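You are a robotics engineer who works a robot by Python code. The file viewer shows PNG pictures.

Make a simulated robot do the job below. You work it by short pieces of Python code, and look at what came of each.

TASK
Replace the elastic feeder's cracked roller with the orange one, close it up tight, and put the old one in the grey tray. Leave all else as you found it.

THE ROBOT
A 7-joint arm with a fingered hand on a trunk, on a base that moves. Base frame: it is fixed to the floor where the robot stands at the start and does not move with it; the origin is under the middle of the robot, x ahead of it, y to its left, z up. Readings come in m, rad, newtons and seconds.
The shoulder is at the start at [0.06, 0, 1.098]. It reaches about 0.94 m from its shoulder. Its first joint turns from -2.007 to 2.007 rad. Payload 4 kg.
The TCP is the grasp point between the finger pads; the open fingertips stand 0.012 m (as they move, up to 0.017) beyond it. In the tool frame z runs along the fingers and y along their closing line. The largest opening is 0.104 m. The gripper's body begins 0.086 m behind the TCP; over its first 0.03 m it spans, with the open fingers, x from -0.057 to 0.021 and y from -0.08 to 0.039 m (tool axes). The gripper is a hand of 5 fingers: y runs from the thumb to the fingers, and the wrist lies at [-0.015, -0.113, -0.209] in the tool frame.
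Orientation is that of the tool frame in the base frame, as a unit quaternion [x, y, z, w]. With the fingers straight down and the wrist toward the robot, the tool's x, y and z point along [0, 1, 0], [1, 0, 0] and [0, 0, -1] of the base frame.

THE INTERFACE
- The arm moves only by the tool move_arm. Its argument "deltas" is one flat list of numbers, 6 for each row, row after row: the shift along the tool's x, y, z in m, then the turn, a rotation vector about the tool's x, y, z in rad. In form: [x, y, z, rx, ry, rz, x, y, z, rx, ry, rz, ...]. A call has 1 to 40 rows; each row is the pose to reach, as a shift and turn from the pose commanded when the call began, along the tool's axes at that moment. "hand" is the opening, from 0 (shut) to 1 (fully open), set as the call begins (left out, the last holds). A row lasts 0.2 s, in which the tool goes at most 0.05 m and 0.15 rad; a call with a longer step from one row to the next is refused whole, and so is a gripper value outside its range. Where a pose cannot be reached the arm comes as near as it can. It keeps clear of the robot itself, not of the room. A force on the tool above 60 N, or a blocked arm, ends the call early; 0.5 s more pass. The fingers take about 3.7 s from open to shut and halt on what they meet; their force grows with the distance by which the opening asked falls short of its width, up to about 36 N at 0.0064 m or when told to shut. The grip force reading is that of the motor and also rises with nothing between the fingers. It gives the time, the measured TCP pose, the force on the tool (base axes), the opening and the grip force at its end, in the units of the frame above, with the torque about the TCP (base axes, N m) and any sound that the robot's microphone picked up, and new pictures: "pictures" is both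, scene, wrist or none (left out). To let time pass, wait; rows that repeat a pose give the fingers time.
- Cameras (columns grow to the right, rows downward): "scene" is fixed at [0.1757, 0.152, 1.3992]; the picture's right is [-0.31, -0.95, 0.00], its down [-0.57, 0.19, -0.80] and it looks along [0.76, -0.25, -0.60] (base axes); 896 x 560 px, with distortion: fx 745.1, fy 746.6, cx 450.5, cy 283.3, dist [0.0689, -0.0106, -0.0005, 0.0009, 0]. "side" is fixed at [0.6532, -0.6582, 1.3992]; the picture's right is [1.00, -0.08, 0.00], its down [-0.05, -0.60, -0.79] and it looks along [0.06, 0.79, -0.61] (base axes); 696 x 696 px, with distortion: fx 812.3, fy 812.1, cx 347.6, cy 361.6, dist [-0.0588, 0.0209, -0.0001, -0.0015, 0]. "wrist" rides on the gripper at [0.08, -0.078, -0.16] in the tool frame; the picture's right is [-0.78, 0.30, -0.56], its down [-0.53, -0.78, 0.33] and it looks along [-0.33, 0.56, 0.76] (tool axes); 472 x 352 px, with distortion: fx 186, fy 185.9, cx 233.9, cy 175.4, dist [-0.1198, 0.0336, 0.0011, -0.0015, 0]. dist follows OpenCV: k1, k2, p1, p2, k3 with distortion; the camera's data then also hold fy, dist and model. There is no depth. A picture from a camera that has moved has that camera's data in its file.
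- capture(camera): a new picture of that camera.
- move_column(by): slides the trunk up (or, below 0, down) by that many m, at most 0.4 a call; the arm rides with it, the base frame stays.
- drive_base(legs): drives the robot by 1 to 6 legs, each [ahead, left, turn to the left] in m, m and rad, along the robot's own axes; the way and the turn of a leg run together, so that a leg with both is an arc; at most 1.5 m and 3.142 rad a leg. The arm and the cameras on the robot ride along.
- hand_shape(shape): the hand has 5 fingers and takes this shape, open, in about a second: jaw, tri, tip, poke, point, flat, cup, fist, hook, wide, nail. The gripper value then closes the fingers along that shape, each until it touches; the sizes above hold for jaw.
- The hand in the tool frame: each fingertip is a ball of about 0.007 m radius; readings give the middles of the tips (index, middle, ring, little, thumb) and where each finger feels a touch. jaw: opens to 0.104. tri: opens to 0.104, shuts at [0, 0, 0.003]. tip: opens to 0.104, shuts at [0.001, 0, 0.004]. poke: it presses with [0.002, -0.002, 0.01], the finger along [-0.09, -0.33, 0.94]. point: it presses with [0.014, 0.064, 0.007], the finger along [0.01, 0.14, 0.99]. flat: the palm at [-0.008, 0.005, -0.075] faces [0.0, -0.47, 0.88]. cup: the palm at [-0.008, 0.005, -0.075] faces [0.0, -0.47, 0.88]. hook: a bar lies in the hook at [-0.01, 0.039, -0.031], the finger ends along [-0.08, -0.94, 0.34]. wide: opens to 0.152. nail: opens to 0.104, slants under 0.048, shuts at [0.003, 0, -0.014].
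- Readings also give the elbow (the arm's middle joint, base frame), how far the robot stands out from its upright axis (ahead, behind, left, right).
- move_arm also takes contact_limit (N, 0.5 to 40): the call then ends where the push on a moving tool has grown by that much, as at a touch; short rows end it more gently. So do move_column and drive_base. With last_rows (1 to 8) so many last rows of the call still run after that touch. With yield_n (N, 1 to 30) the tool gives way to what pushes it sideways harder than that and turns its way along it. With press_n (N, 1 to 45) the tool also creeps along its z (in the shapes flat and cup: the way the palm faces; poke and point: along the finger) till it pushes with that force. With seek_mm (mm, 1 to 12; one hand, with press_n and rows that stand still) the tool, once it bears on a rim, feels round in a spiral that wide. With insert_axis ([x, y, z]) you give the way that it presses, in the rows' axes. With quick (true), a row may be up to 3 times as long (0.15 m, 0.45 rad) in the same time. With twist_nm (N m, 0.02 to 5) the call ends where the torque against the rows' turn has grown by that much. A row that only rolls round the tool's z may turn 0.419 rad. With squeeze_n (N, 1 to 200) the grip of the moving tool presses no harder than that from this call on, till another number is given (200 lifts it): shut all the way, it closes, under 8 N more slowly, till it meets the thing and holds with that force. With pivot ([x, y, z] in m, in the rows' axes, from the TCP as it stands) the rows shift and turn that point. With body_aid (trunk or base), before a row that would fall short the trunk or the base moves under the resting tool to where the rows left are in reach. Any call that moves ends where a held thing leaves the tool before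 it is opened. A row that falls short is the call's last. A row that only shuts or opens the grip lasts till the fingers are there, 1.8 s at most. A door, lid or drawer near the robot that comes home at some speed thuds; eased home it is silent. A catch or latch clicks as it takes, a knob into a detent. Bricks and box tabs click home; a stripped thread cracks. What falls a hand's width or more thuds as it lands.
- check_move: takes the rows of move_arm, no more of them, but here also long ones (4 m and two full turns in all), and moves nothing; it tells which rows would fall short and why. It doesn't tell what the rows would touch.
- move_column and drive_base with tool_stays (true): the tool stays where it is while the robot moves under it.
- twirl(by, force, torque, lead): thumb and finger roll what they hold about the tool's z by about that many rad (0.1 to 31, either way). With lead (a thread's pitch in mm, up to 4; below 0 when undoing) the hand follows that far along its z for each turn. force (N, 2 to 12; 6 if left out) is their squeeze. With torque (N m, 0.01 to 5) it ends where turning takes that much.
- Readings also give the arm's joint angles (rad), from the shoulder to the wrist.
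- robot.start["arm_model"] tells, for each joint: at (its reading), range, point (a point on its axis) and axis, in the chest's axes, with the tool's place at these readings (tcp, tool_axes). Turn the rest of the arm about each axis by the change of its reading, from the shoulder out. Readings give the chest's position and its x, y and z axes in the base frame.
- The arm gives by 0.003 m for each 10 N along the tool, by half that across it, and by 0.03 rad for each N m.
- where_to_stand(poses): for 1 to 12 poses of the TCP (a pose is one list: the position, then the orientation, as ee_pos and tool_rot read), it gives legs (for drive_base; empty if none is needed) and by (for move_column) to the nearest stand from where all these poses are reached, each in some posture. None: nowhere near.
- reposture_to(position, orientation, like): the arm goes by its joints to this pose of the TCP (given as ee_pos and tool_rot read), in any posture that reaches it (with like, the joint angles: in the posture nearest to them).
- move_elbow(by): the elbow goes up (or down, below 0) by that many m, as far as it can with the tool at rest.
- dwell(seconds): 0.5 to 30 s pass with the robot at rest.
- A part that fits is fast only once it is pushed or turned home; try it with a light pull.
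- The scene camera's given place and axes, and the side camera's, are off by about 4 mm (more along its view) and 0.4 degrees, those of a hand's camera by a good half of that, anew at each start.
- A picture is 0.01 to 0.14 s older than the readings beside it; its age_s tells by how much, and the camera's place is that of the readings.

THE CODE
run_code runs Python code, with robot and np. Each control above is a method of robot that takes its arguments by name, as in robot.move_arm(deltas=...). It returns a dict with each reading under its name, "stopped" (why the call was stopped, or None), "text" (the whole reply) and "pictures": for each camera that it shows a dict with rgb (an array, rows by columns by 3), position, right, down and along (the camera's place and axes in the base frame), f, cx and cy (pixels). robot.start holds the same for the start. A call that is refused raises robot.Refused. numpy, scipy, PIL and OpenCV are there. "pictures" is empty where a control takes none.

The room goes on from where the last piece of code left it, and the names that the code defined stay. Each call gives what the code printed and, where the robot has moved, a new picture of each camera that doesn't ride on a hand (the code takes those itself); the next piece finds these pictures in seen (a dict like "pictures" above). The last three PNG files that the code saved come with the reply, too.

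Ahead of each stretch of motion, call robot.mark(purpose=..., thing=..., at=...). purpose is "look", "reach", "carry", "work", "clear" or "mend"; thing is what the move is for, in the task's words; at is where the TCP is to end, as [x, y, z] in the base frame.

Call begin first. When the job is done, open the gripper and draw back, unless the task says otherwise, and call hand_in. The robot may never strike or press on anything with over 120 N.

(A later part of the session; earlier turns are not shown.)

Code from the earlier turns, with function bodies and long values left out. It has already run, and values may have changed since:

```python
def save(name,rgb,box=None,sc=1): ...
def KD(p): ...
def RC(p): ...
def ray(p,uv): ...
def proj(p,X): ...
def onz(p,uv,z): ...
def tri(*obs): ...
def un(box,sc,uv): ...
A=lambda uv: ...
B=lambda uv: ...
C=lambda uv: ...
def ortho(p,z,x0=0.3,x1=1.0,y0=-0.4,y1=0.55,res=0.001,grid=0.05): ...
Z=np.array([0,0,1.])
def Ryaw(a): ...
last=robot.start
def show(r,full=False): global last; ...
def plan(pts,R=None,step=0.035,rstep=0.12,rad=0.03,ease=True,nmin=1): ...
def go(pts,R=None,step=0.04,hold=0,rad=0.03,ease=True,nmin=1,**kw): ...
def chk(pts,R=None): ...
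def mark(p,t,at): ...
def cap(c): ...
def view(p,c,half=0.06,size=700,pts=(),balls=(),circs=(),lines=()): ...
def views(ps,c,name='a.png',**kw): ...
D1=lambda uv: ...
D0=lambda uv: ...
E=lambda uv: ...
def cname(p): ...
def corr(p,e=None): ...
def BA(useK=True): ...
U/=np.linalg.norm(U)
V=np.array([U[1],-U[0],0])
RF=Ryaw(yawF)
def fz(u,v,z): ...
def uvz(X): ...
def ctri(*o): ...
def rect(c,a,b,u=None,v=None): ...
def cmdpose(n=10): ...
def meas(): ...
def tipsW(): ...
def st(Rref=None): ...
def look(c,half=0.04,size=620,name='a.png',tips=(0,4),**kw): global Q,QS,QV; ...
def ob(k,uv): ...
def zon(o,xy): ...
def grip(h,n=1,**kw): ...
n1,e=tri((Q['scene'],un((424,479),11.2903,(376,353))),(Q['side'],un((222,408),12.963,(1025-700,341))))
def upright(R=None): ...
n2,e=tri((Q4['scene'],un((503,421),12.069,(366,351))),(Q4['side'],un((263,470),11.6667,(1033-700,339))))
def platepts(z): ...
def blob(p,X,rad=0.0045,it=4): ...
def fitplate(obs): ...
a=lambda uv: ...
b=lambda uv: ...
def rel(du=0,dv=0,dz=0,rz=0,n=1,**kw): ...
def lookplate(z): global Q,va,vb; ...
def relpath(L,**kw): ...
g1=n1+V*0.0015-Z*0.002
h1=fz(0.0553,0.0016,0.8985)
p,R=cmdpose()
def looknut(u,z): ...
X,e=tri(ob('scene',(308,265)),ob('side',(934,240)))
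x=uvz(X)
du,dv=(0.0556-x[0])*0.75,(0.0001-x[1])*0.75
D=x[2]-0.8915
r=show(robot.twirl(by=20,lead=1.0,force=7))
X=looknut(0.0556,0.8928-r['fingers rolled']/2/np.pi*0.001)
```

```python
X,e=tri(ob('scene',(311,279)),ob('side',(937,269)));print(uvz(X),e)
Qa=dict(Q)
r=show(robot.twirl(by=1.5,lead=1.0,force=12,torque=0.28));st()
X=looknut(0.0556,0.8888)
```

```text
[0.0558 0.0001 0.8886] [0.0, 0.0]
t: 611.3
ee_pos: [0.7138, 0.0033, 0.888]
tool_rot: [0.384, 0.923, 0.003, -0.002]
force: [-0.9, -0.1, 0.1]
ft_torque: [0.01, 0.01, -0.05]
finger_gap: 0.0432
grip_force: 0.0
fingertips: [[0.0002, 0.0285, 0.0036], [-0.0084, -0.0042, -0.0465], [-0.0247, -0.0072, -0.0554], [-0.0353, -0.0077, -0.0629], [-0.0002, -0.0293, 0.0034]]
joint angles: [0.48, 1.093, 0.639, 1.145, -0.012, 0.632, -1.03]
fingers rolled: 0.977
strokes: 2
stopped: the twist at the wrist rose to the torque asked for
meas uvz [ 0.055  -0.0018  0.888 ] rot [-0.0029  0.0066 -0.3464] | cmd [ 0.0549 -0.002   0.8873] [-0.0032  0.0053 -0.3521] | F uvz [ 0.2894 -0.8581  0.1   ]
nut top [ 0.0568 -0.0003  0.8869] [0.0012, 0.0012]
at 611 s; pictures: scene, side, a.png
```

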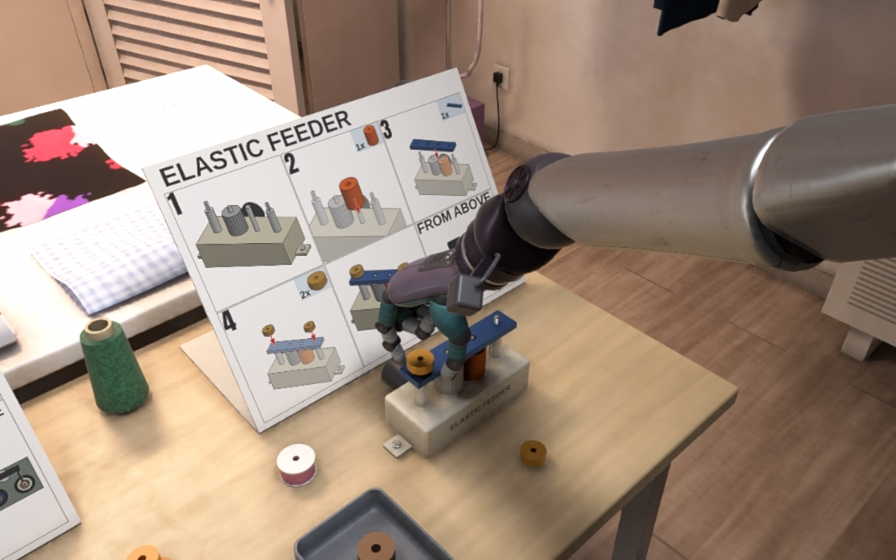

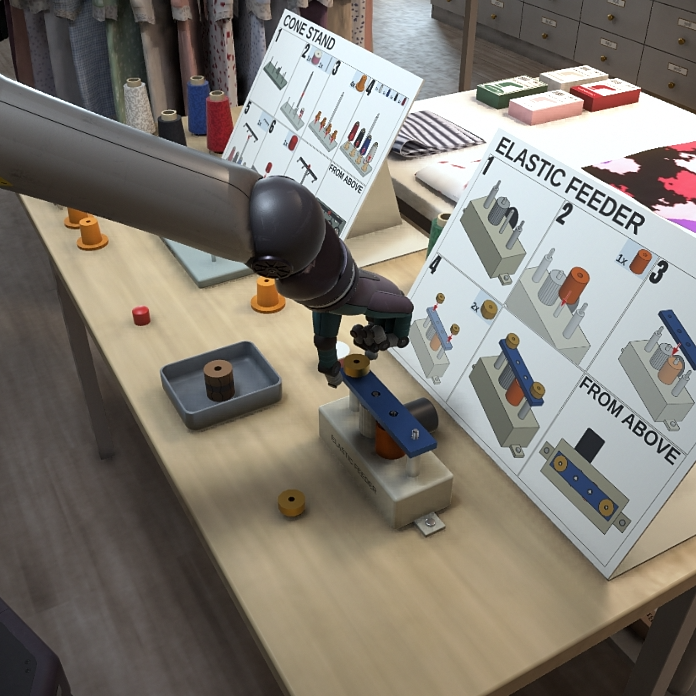

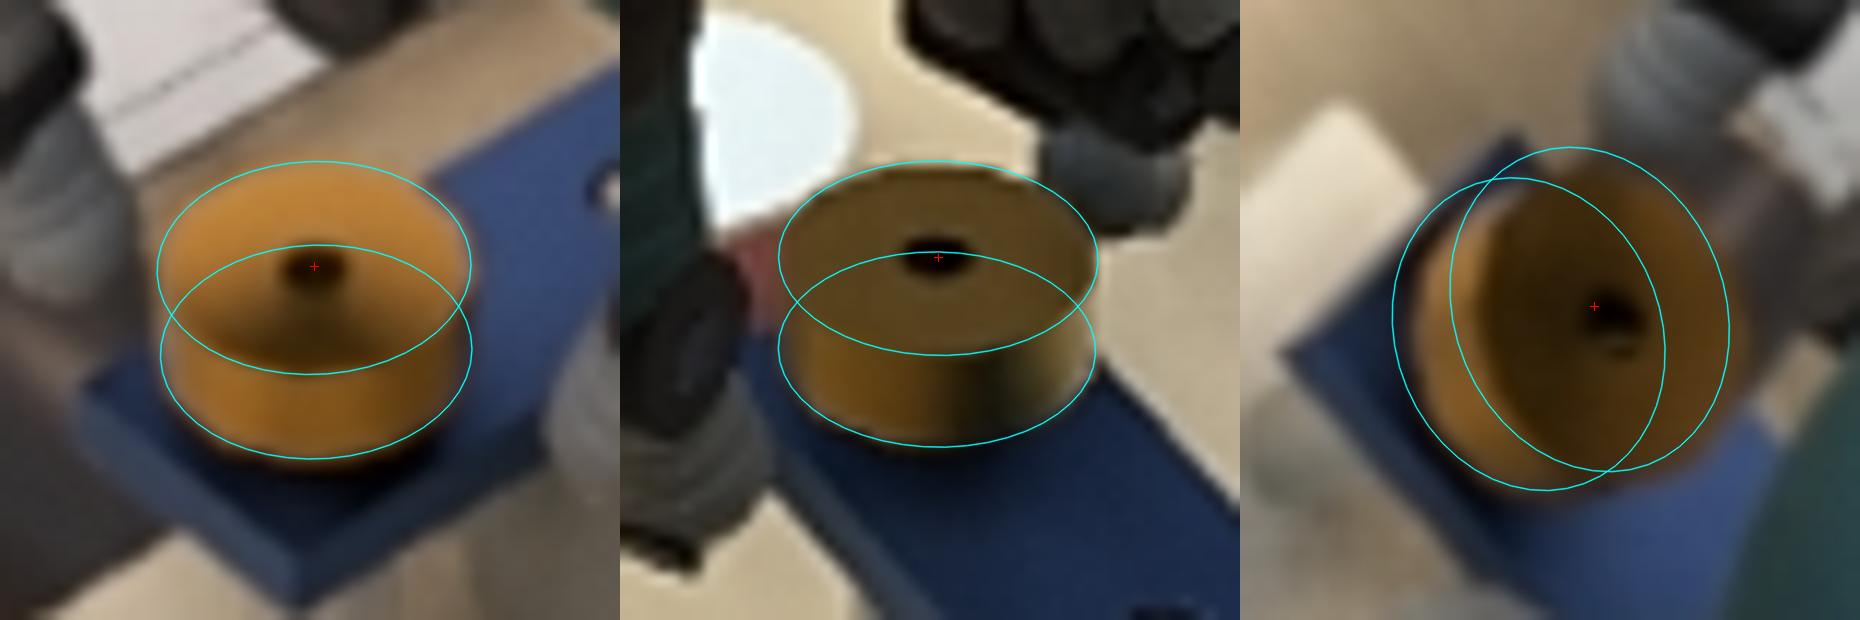

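```python
g2=n2+V*0.0013-Z*0.002-U*0.0002
mark('reach','right thumb nut of the elastic feeder',g2)
p,R=cmdpose()
go([p+Z*0.04,fz(0.0,-0.10,0.91),g2+Z*0.04,g2],RF,step=0.035,rad=0.025,hand=0.40);st()
look(g2,circs=[(n2,0.014)])
```

```text
t: 613.8
ee_pos: [0.6448, -0.0945, 0.7954]
tool_rot: [0.536, 0.844, 0.001, -0.001]
force: [-0.8, 0.4, -1.2]
ft_torque: [-0.01, 0.01, 0.02]
finger_gap: 0.0416
grip_force: 0.0
fingertips: [[-0.0006, 0.0265, 0.0044], [-0.0084, -0.0042, -0.0465], [-0.0247, -0.0072, -0.0554], [-0.0353, -0.0077, -0.0629], [0.0001, -0.028, 0.0031]]
joint angles: [0.691, 1.115, 0.574, 1.47, 0.042, 0.223, -0.998]
joints allow a turn about the tool's z of: [3.316, -1.92]
meas uvz [-0.0045 -0.1057  0.7954] rot [-0.0006  0.0028 -0.0033] | cmd [-0.0043 -0.1062  0.794 ] [-0.003   0.0002 -0.0001] | F uvz [ 0.7004 -0.5563 -1.2   ]
at 614 s; pictures: scene, side, a.png
```

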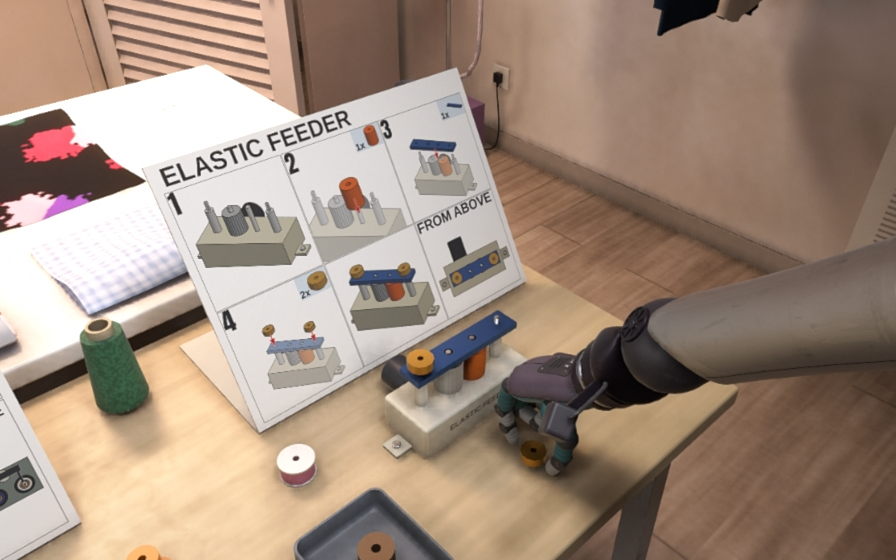

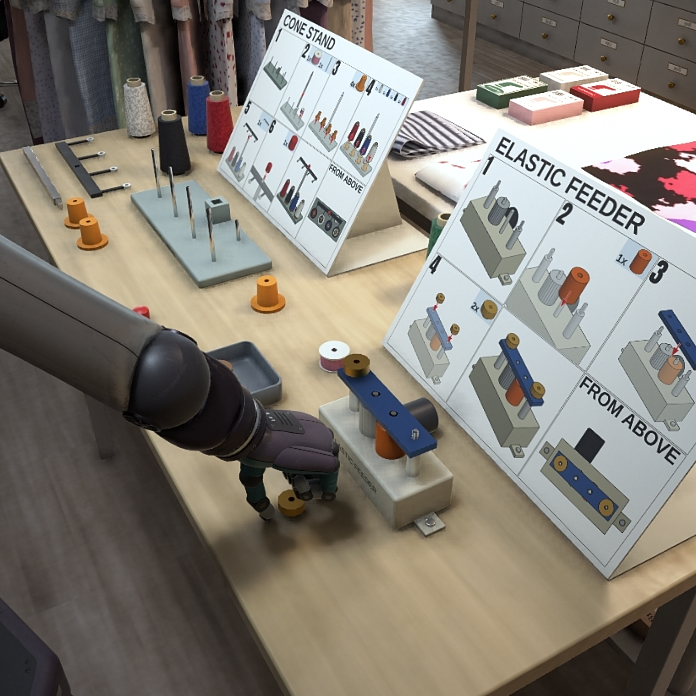

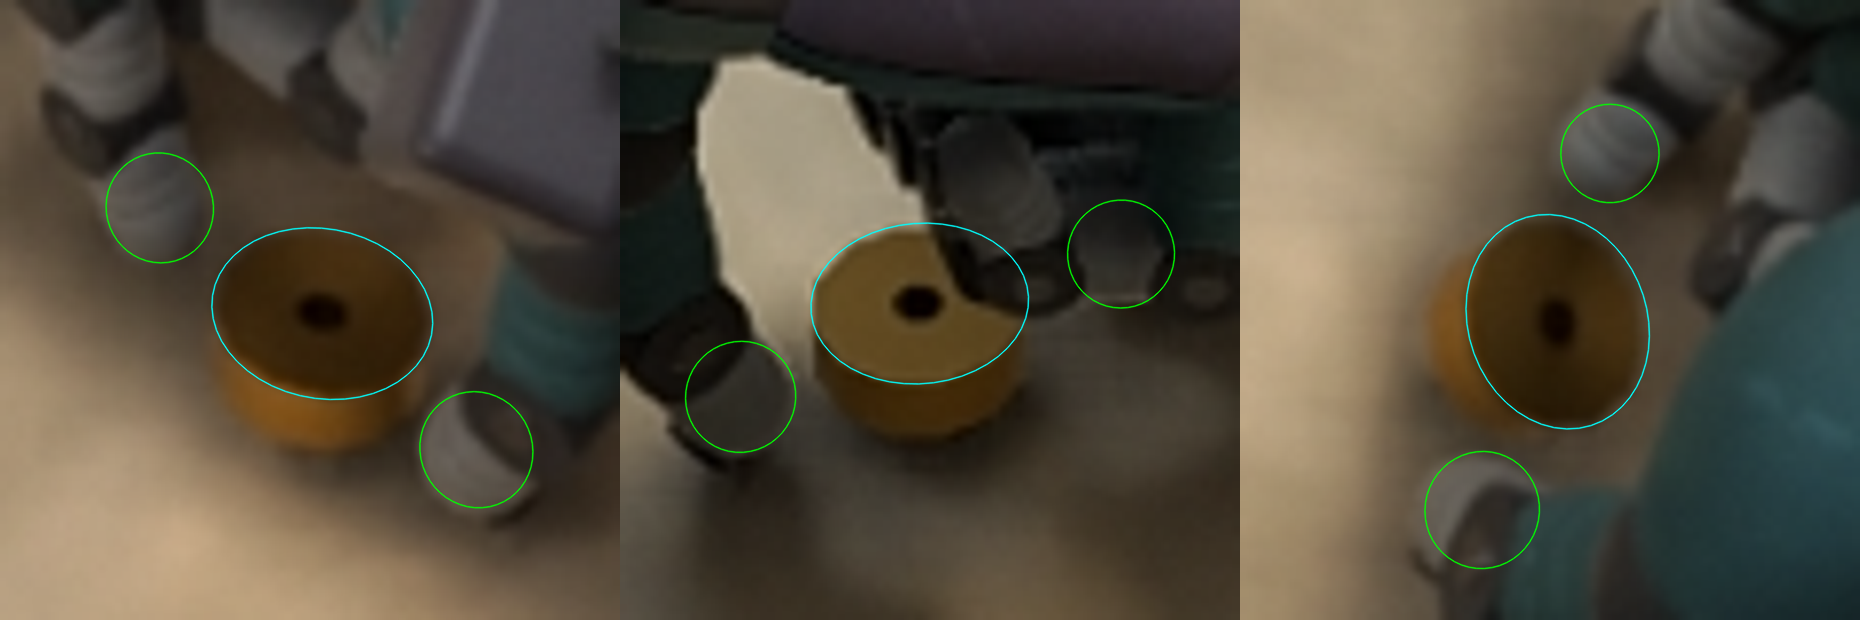

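```python
grip(0.0,n=2,squeeze_n=8);st()
look(g2,circs=[(n2,0.014)],name='b.png')
assert 0.016<last['finger_gap']<0.030
mark('carry','right thumb nut of the elastic feeder',fz(-0.0557,0.0015,0.891))
h2=fz(-0.0562,0.0017,0.8985)
p,R=cmdpose()
go([p+Z*0.09,fz(-0.053,-0.02,0.925),h2+Z*0.012,h2],RF,step=0.032,rad=0.03);st()
X=looknut(-0.0557,0.9005)
```

```text
t: 615.9
ee_pos: [0.6446, -0.0947, 0.7951]
tool_rot: [0.536, 0.844, 0.001, -0.001]
force: [-0.2, 0.4, 0.0]
mean force: [0.01, 0.16, 0.01]
ft_torque: [-0.01, 0.0, -0.03]
finger_gap: 0.0233
grip_force: 8.2
fingertips: [[0.0014, 0.0159, 0.0038], [-0.0085, -0.0034, -0.0566], [-0.0253, -0.0063, -0.0621], [-0.0359, -0.0074, -0.0687], [-0.0003, -0.0196, 0.0029]]
touch: [[0.0005, 0.0107, 0.0039], -, -, -, [0.0017, -0.0153, 0.0037]]
joint angles: [0.693, 1.115, 0.576, 1.47, 0.04, 0.223, -0.998]
joints allow a turn about the tool's z of: [3.316, -1.92]
meas uvz [-0.0046 -0.1059  0.7951] rot [-0.0006  0.0028 -0.0033] | cmd [-0.0042 -0.1067  0.7938] [-0.0015 -0.0019 -0.0002] | F uvz [ 0.447  -0.0124  0.    ]
t: 618.4
ee_pos: [0.7624, -0.095, 0.898]
tool_rot: [0.536, 0.844, 0.001, -0.002]
force: [0.8, -0.6, -0.5]
ft_torque: [0.01, 0.01, -0.01]
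finger_gap: 0.0233
grip_force: 8.3
fingertips: [[0.0014, 0.0159, 0.0038], [-0.0082, -0.0032, -0.0588], [-0.0251, -0.0047, -0.065], [-0.0361, -0.0057, -0.0702], [-0.0003, -0.0196, 0.0029]]
touch: [[0.0004, 0.0114, 0.0038], -, -, -, [0.0003, -0.0156, 0.0034]]
joint angles: [0.466, 1.131, 0.478, 0.937, 0.031, 0.639, -0.815]
joints allow a turn about the tool's z of: [2.094, -0.698]
meas uvz [-0.0546  0.0007  0.898 ] rot [ 0.0005  0.0044 -0.0033] | cmd [-0.0563  0.0019  0.8979] [0.001  0.0004 0.    ] | F uvz [-0.8817  0.4719 -0.5   ]
nut top [-0.0539 -0.0027  0.899 ] [0.0003, 0.0003]
at 618 s; pictures: scene, side, b.png, a.png
```

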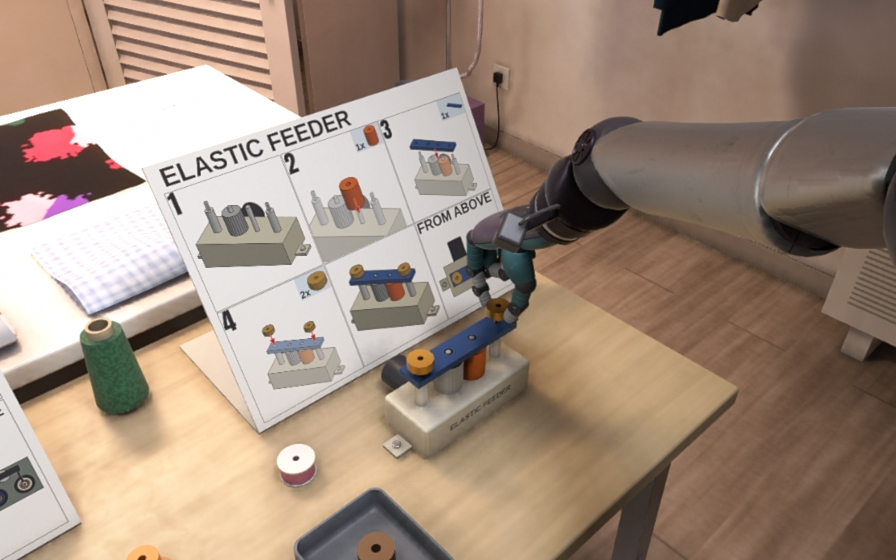

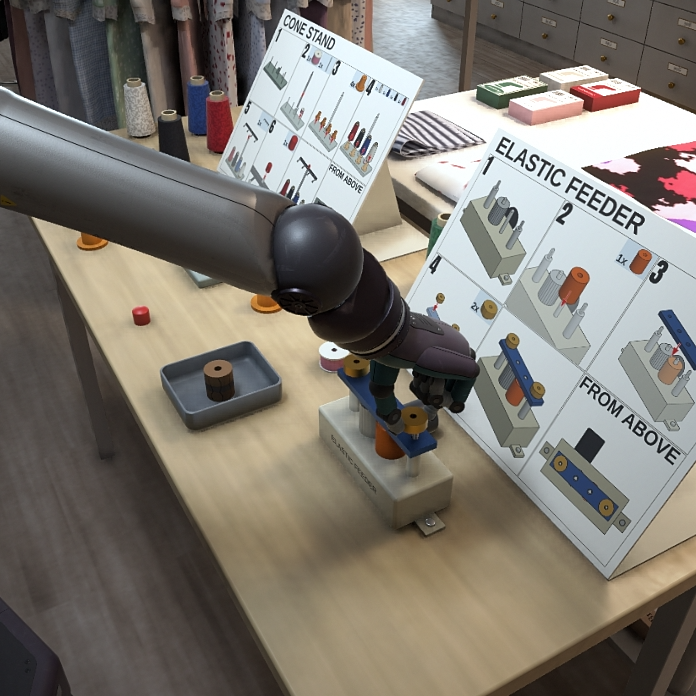

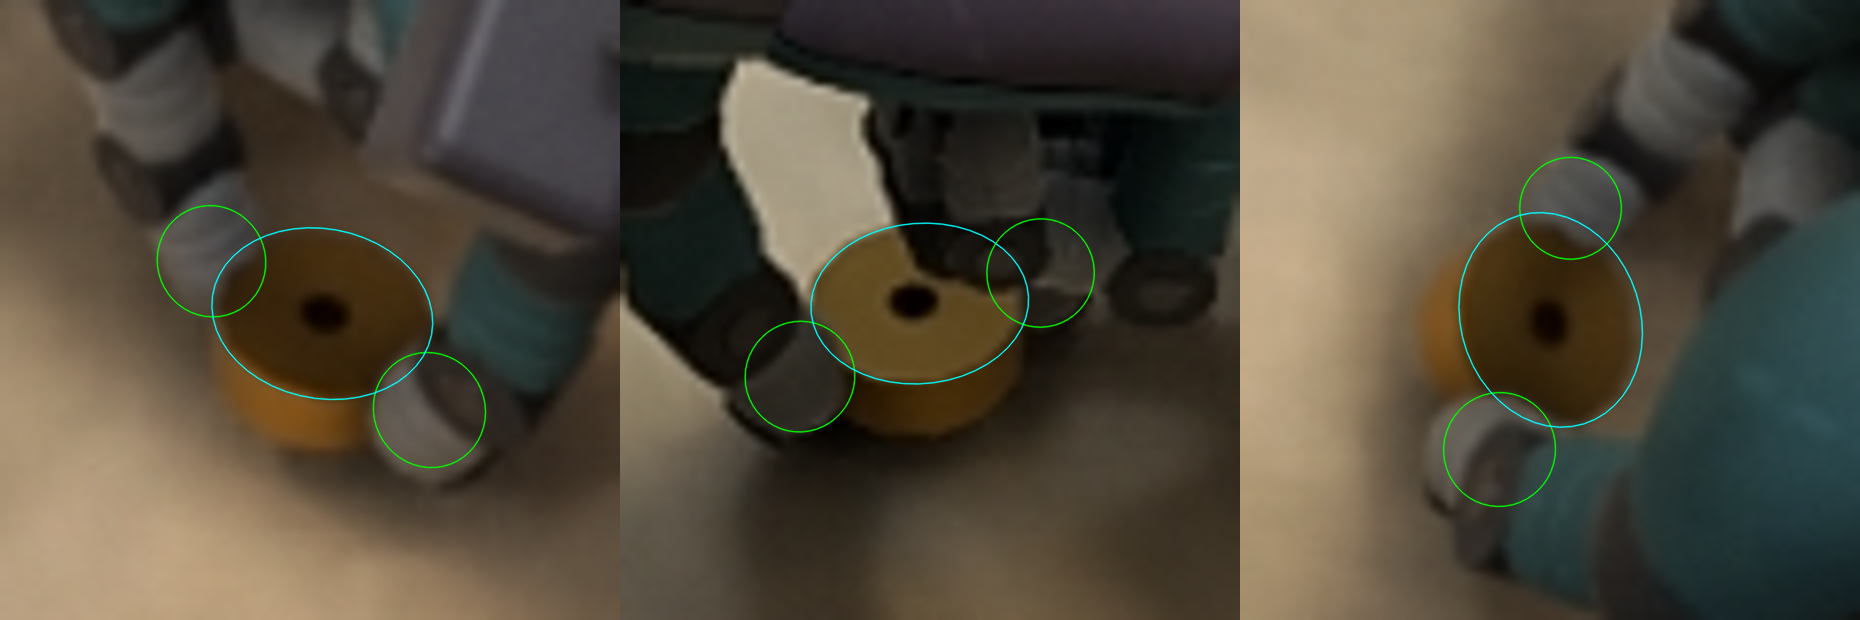

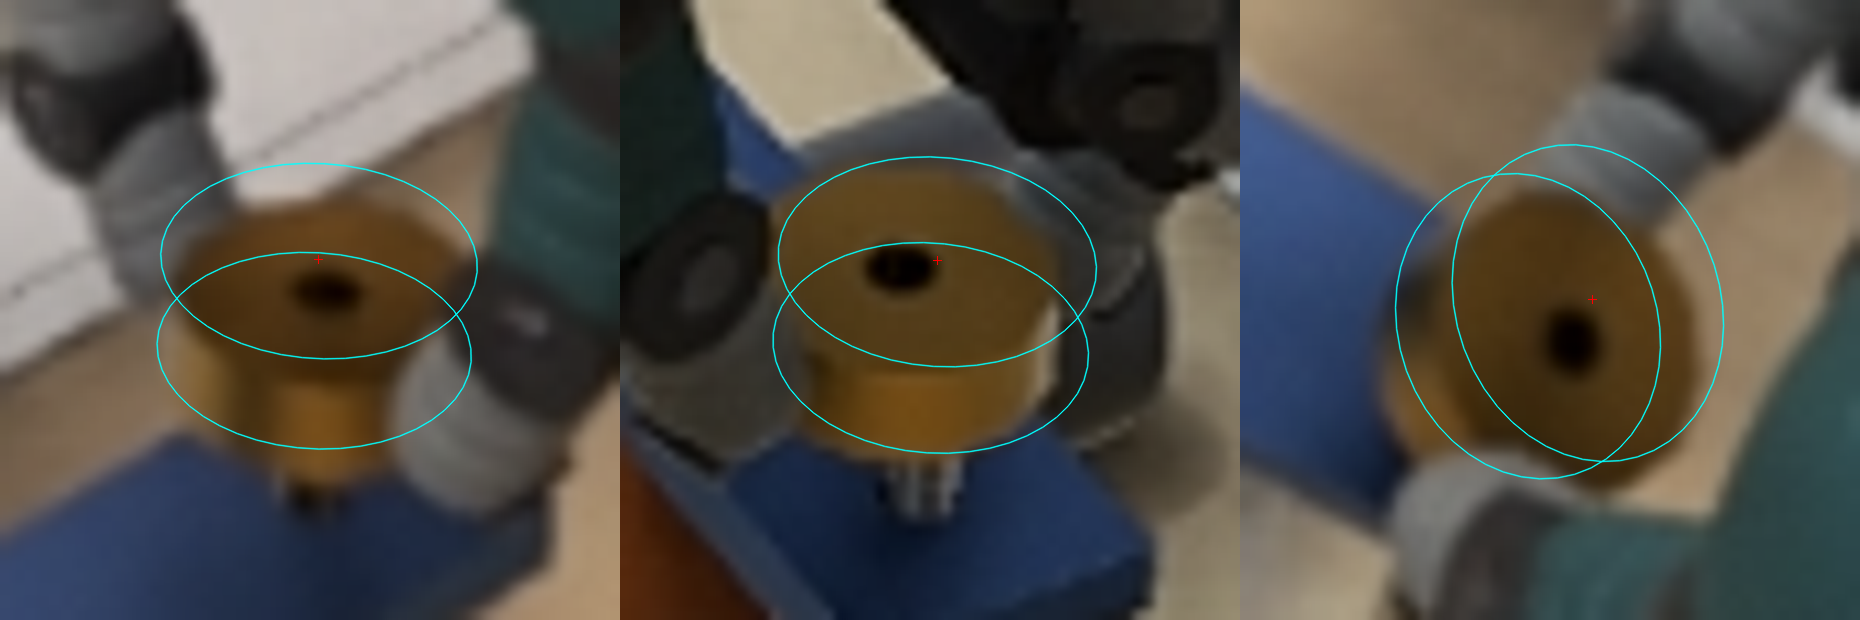

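```python
X,e=tri(ob('scene',(327,291)),ob('side',(902,269)));x=uvz(X);print(x,e)
du,dv=(-0.0557-x[0])*0.8,(0.0001-x[1])*0.85
rel(du,dv,-0.0003,n=2);st()
X=looknut(-0.0557,0.8988)
```

```text
[-0.0542 -0.0026  0.8993] [0.0001, 0.0001]
t: 619.3
ee_pos: [0.7659, -0.0958, 0.8973]
tool_rot: [0.536, 0.844, 0.001, -0.001]
force: [0.8, 0.2, 0.5]
ft_torque: [0.0, -0.01, 0.0]
finger_gap: 0.0233
grip_force: 7.7
fingertips: [[0.0014, 0.0159, 0.0038], [-0.0082, -0.0032, -0.0588], [-0.0251, -0.0047, -0.065], [-0.0361, -0.0057, -0.0702], [-0.0003, -0.0196, 0.0029]]
touch: [[0.0001, 0.0123, 0.0042], -, -, -, [0.0008, -0.0144, 0.0027]]
joint angles: [0.461, 1.14, 0.476, 0.92, 0.03, 0.646, -0.815]
joints allow a turn about the tool's z of: [1.92, -0.524]
meas uvz [-0.0568  0.0036  0.8973] rot [-0.0006  0.0028 -0.0033] | cmd [-0.0574  0.0042  0.8977] [ 0.0007  0.0021 -0.001 ] | F uvz [-0.1565  0.8096  0.5   ]
nut top [-0.0558 -0.0003  0.8985] [0.0004, 0.0004]
at 619 s; pictures: scene, side, a.png
```

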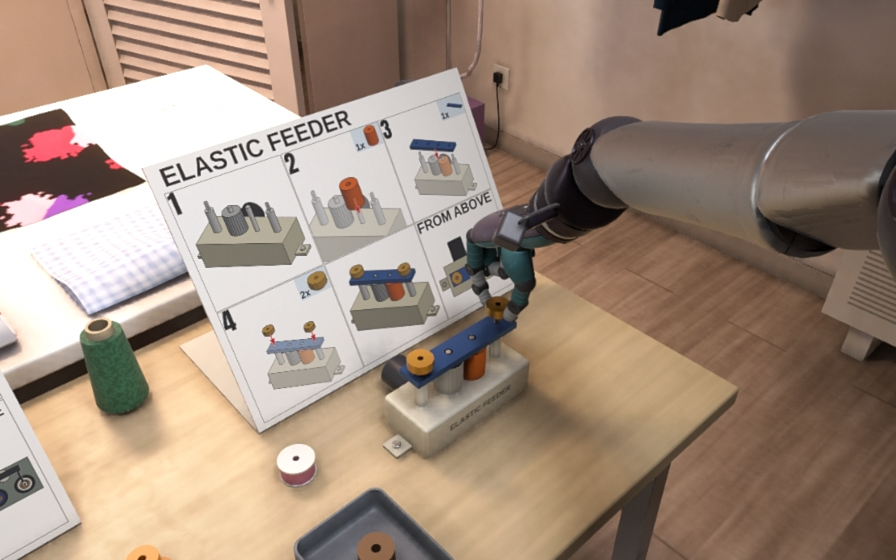

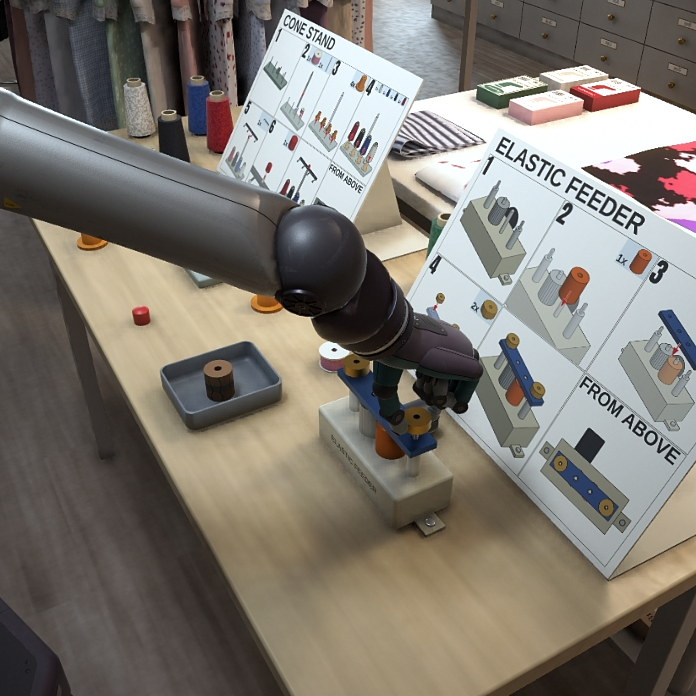

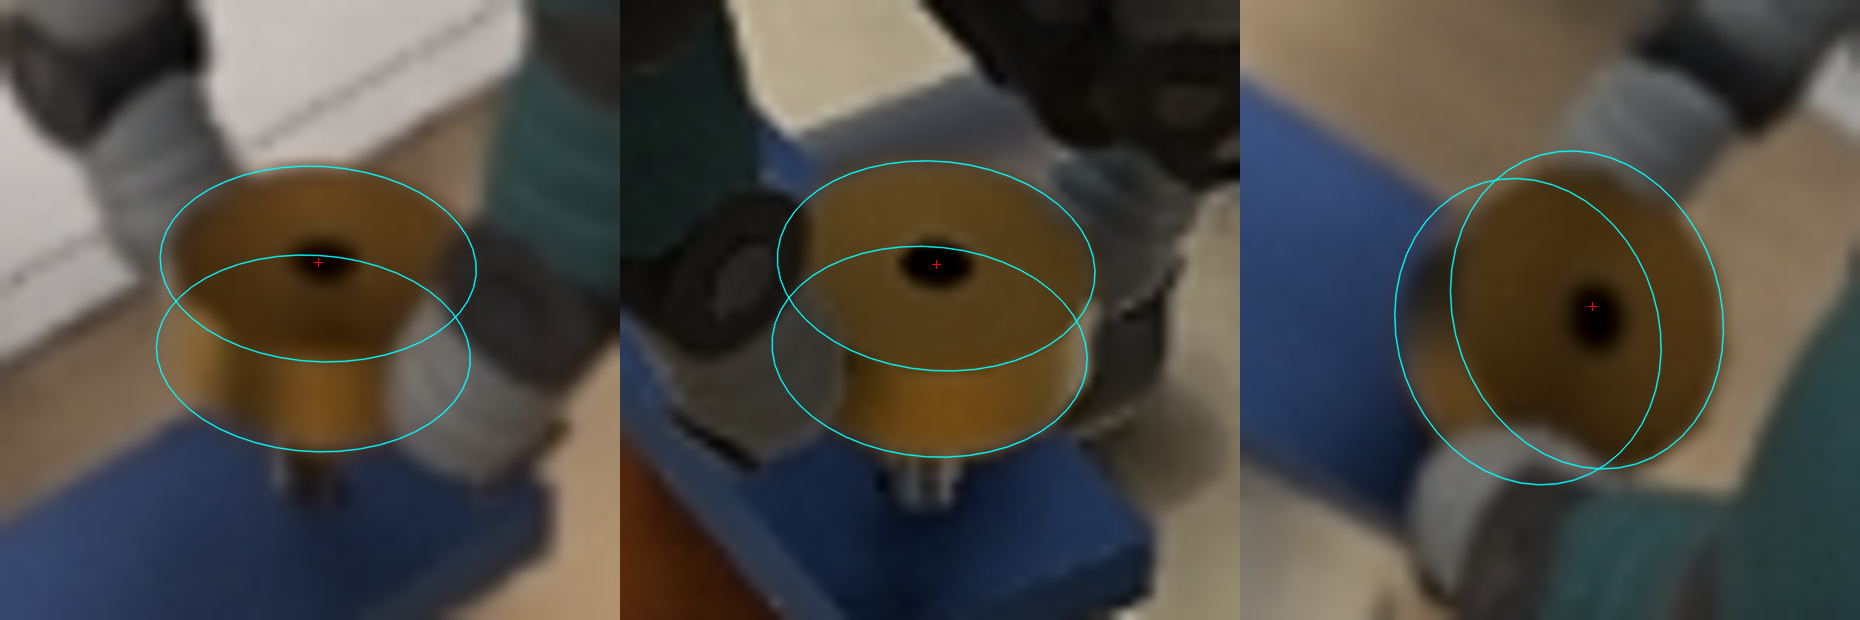

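```python
X,e=tri(ob('scene',(324,261)),ob('side',(937,264)));x=uvz(X);print(x,e)
D=x[2]-0.8915
relpath([(0.0001,0.0001,-z) for z in np.linspace(0.001,D,7)],contact_limit=2.0);st()
X=looknut(-0.0557,0.8928)
```

```text
[-0.0561 -0.0003  0.899 ] [0.0002, 0.0002]
t: 621.1
ee_pos: [0.766, -0.0958, 0.8938]
tool_rot: [0.536, 0.844, 0.001, -0.002]
force: [-1.4, -0.4, -1.0]
ft_torque: [-0.03, 0.01, 0.01]
finger_gap: 0.0231
grip_force: 8.2
fingertips: [[0.0014, 0.0159, 0.0038], [-0.0082, -0.0032, -0.0588], [-0.0251, -0.0047, -0.065], [-0.0361, -0.0057, -0.0702], [0.0012, -0.0199, 0.003]]
touch: [[0.0003, 0.0112, 0.0041], -, -, -, [0.0008, -0.0153, 0.0031]]
joint angles: [0.457, 1.148, 0.476, 0.911, 0.03, 0.644, -0.817]
joints allow a turn about the tool's z of: [1.92, -0.524]
stopped in row 7: the force on the tool changed by as much as was asked; the commanded pose now lies on the row's line, as far along as the tool got
meas uvz [-0.0569  0.0037  0.8938] rot [ 0.0005  0.0044 -0.0033] | cmd [-0.0576  0.0043  0.8941] [ 0.0015 -0.0008 -0.0005] | F uvz [ 0.2285 -1.438  -1.    ]
nut top [-0.0561  0.0007  0.8945] [0.0002, 0.0002]
at 621 s; pictures: scene, side, a.png
```

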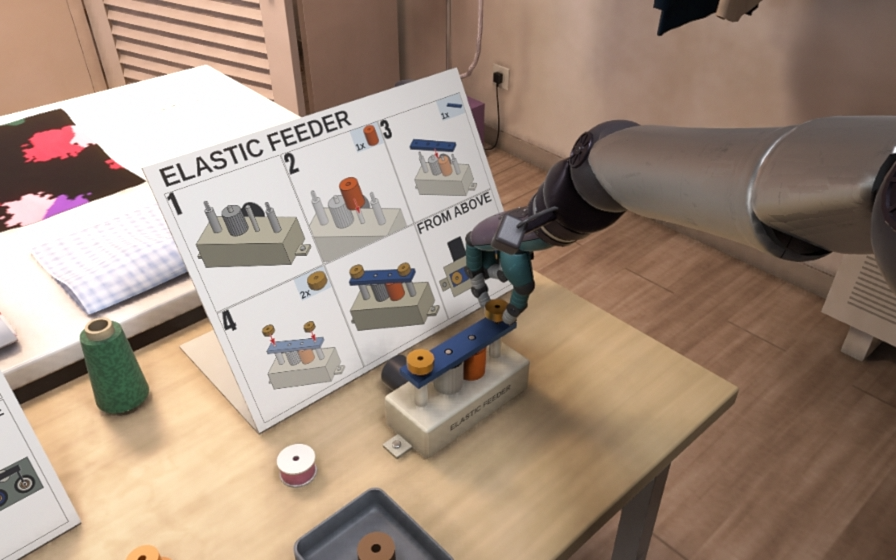

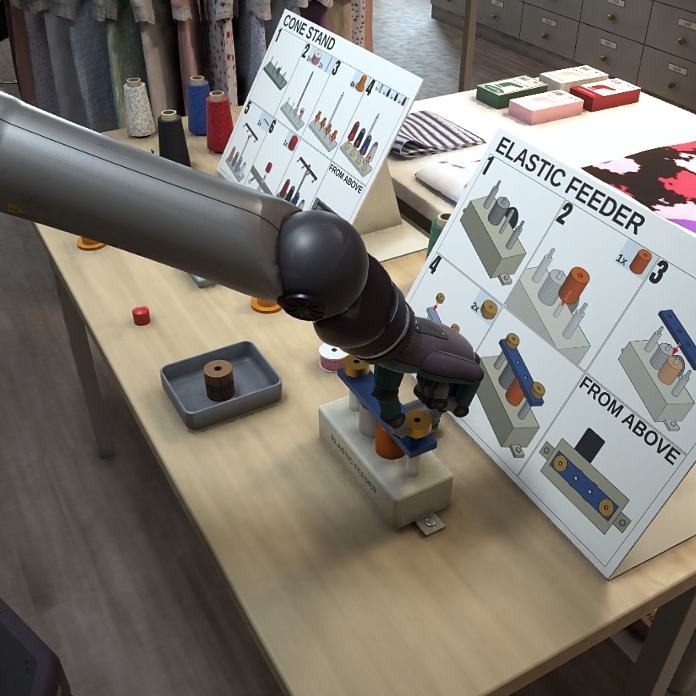

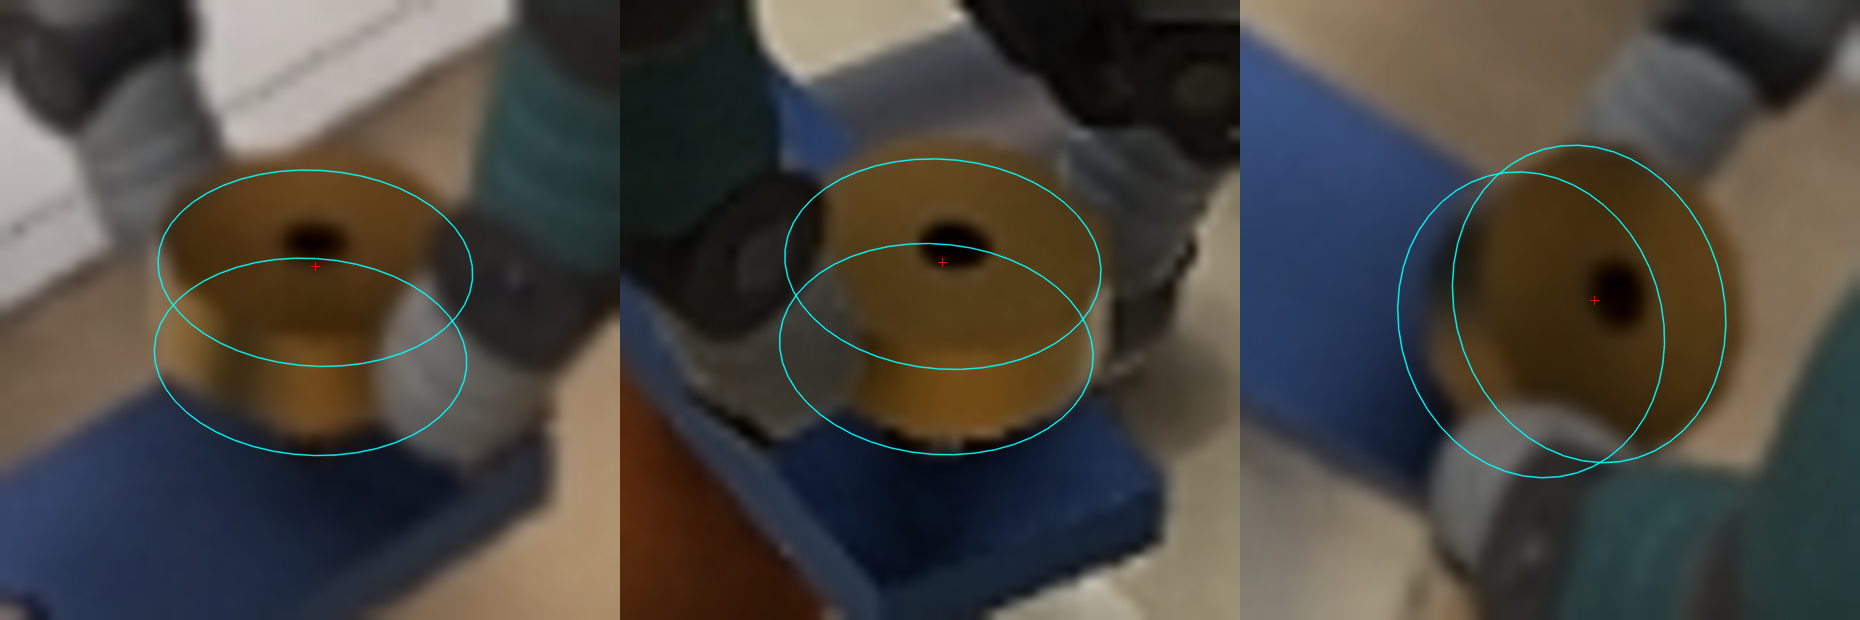

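```python
X,e=tri(ob('scene',(314,241)),ob('side',(954,245)));x=uvz(X);print(x,e)
relpath([(0.0004,-0.0010,-z) for z in (0.0,0.0006,0.0013,0.002,0.0026,0.0031)],contact_limit=3.0);st()
X=looknut(-0.0557,0.8928)
```

```text
[-0.0562  0.0007  0.8949] [0.0, 0.0]
t: 622.9
ee_pos: [0.7655, -0.0966, 0.8908]
tool_rot: [0.536, 0.844, 0.001, -0.001]
force: [0.1, -1.0, 0.0]
ft_torque: [0.03, -0.01, -0.03]
finger_gap: 0.023
grip_force: 7.6
fingertips: [[0.0014, 0.0159, 0.0038], [-0.0082, -0.0032, -0.0588], [-0.0251, -0.0047, -0.065], [-0.0361, -0.0057, -0.0702], [-0.0001, -0.0202, 0.0031]]
touch: [[-0.0001, 0.0118, 0.0041], -, -, -, [0.0007, -0.0148, 0.003]]
joint angles: [0.461, 1.148, 0.476, 0.922, 0.03, 0.634, -0.819]
joints allow a turn about the tool's z of: [1.92, -0.524]
meas uvz [-0.0574  0.0029  0.8908] rot [-0.0006  0.0028 -0.0033] | cmd [-0.0571  0.0035  0.8911] [-0.0005 -0.0005 -0.0007] | F uvz [-0.9487 -0.3316  0.    ]
nut top [-0.0553  0.0001  0.8918] [0.0006, 0.0006]
at 623 s; pictures: scene, side, a.png
```

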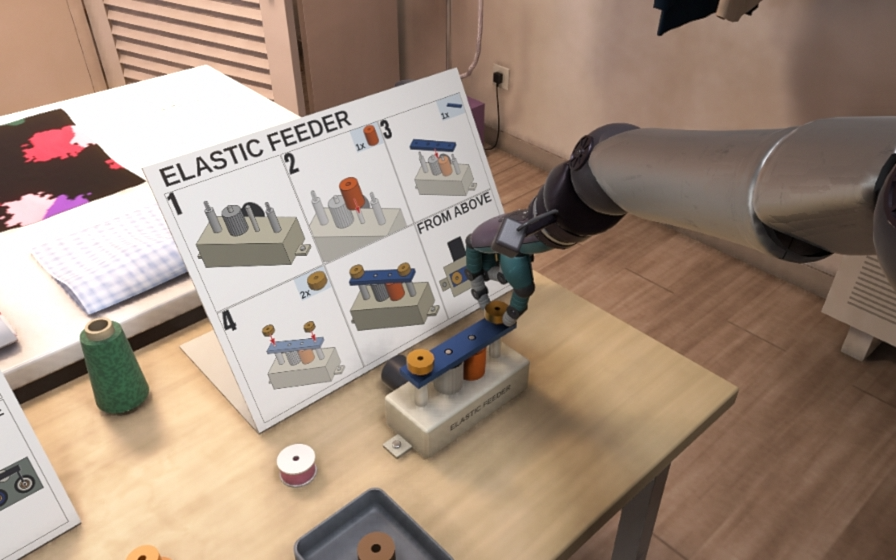

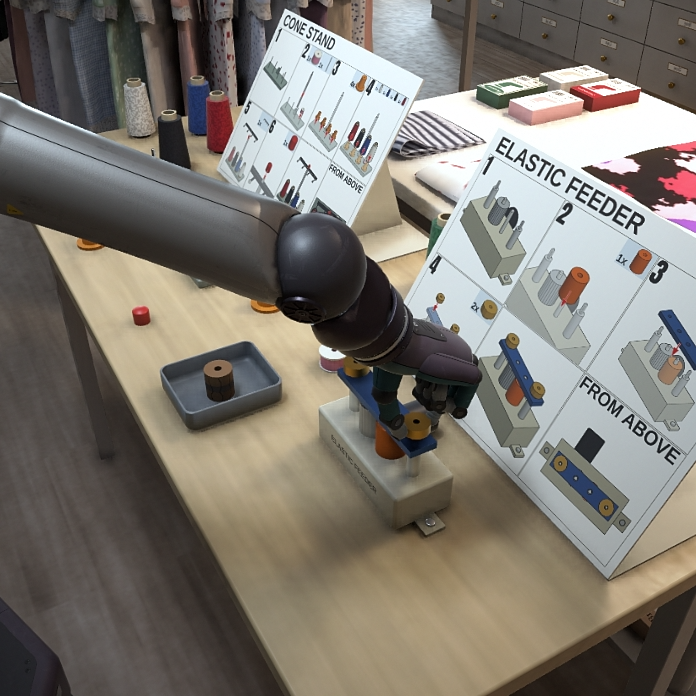

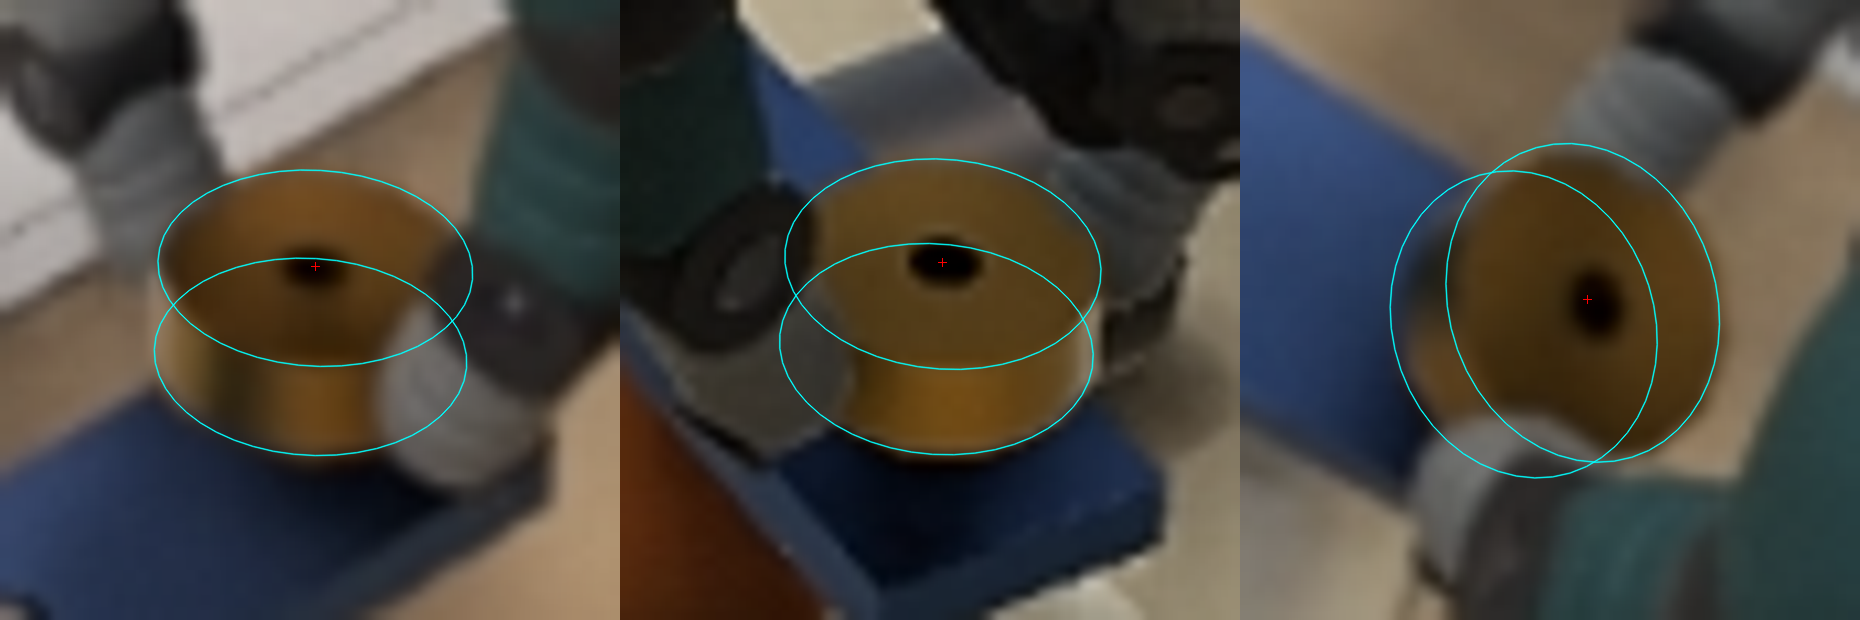

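```python
mark('work','right thumb nut of the elastic feeder',fz(-0.0557,0.002,0.887))
r=show(robot.twirl(by=26,lead=1.0,force=7));st()
X=looknut(-0.0557,0.8888)
```

```text
t: 711.2
ee_pos: [0.7784, -0.0881, 0.8895]
tool_rot: [0.88, 0.474, 0.006, -0.005]
force: [-0.2, 3.4, 0.0]
mean force: [0.54, 4.18, 0.14]
ft_torque: [0.02, -0.03, -0.07]
finger_gap: 0.0
grip_force: 8.6
fingertips: [[0.0042, -0.0079, 0.0], [-0.0083, -0.0024, -0.0593], [-0.0249, -0.0034, -0.0658], [-0.0361, -0.0057, -0.0702], [0.0029, -0.0141, 0.0028]]
joint angles: [-0.143, 1.107, -0.45, 1.007, 0.108, 0.513, 0.553]
fingers rolled: 23.23
strokes: 32
stopped: the grip shut on nothing
meas uvz [-0.0551  0.0182  0.8895] rot [-0.005   0.0156  1.0185] | cmd [-0.0566  0.0175  0.8888] [-0.0078  0.0142  1.016 ] | F uvz [3.1665 1.2543 0.    ]
nut top [-0.0544 -0.0014  0.8848] [0.0035, 0.0035]
at 711 s; pictures: scene, side, a.png
```

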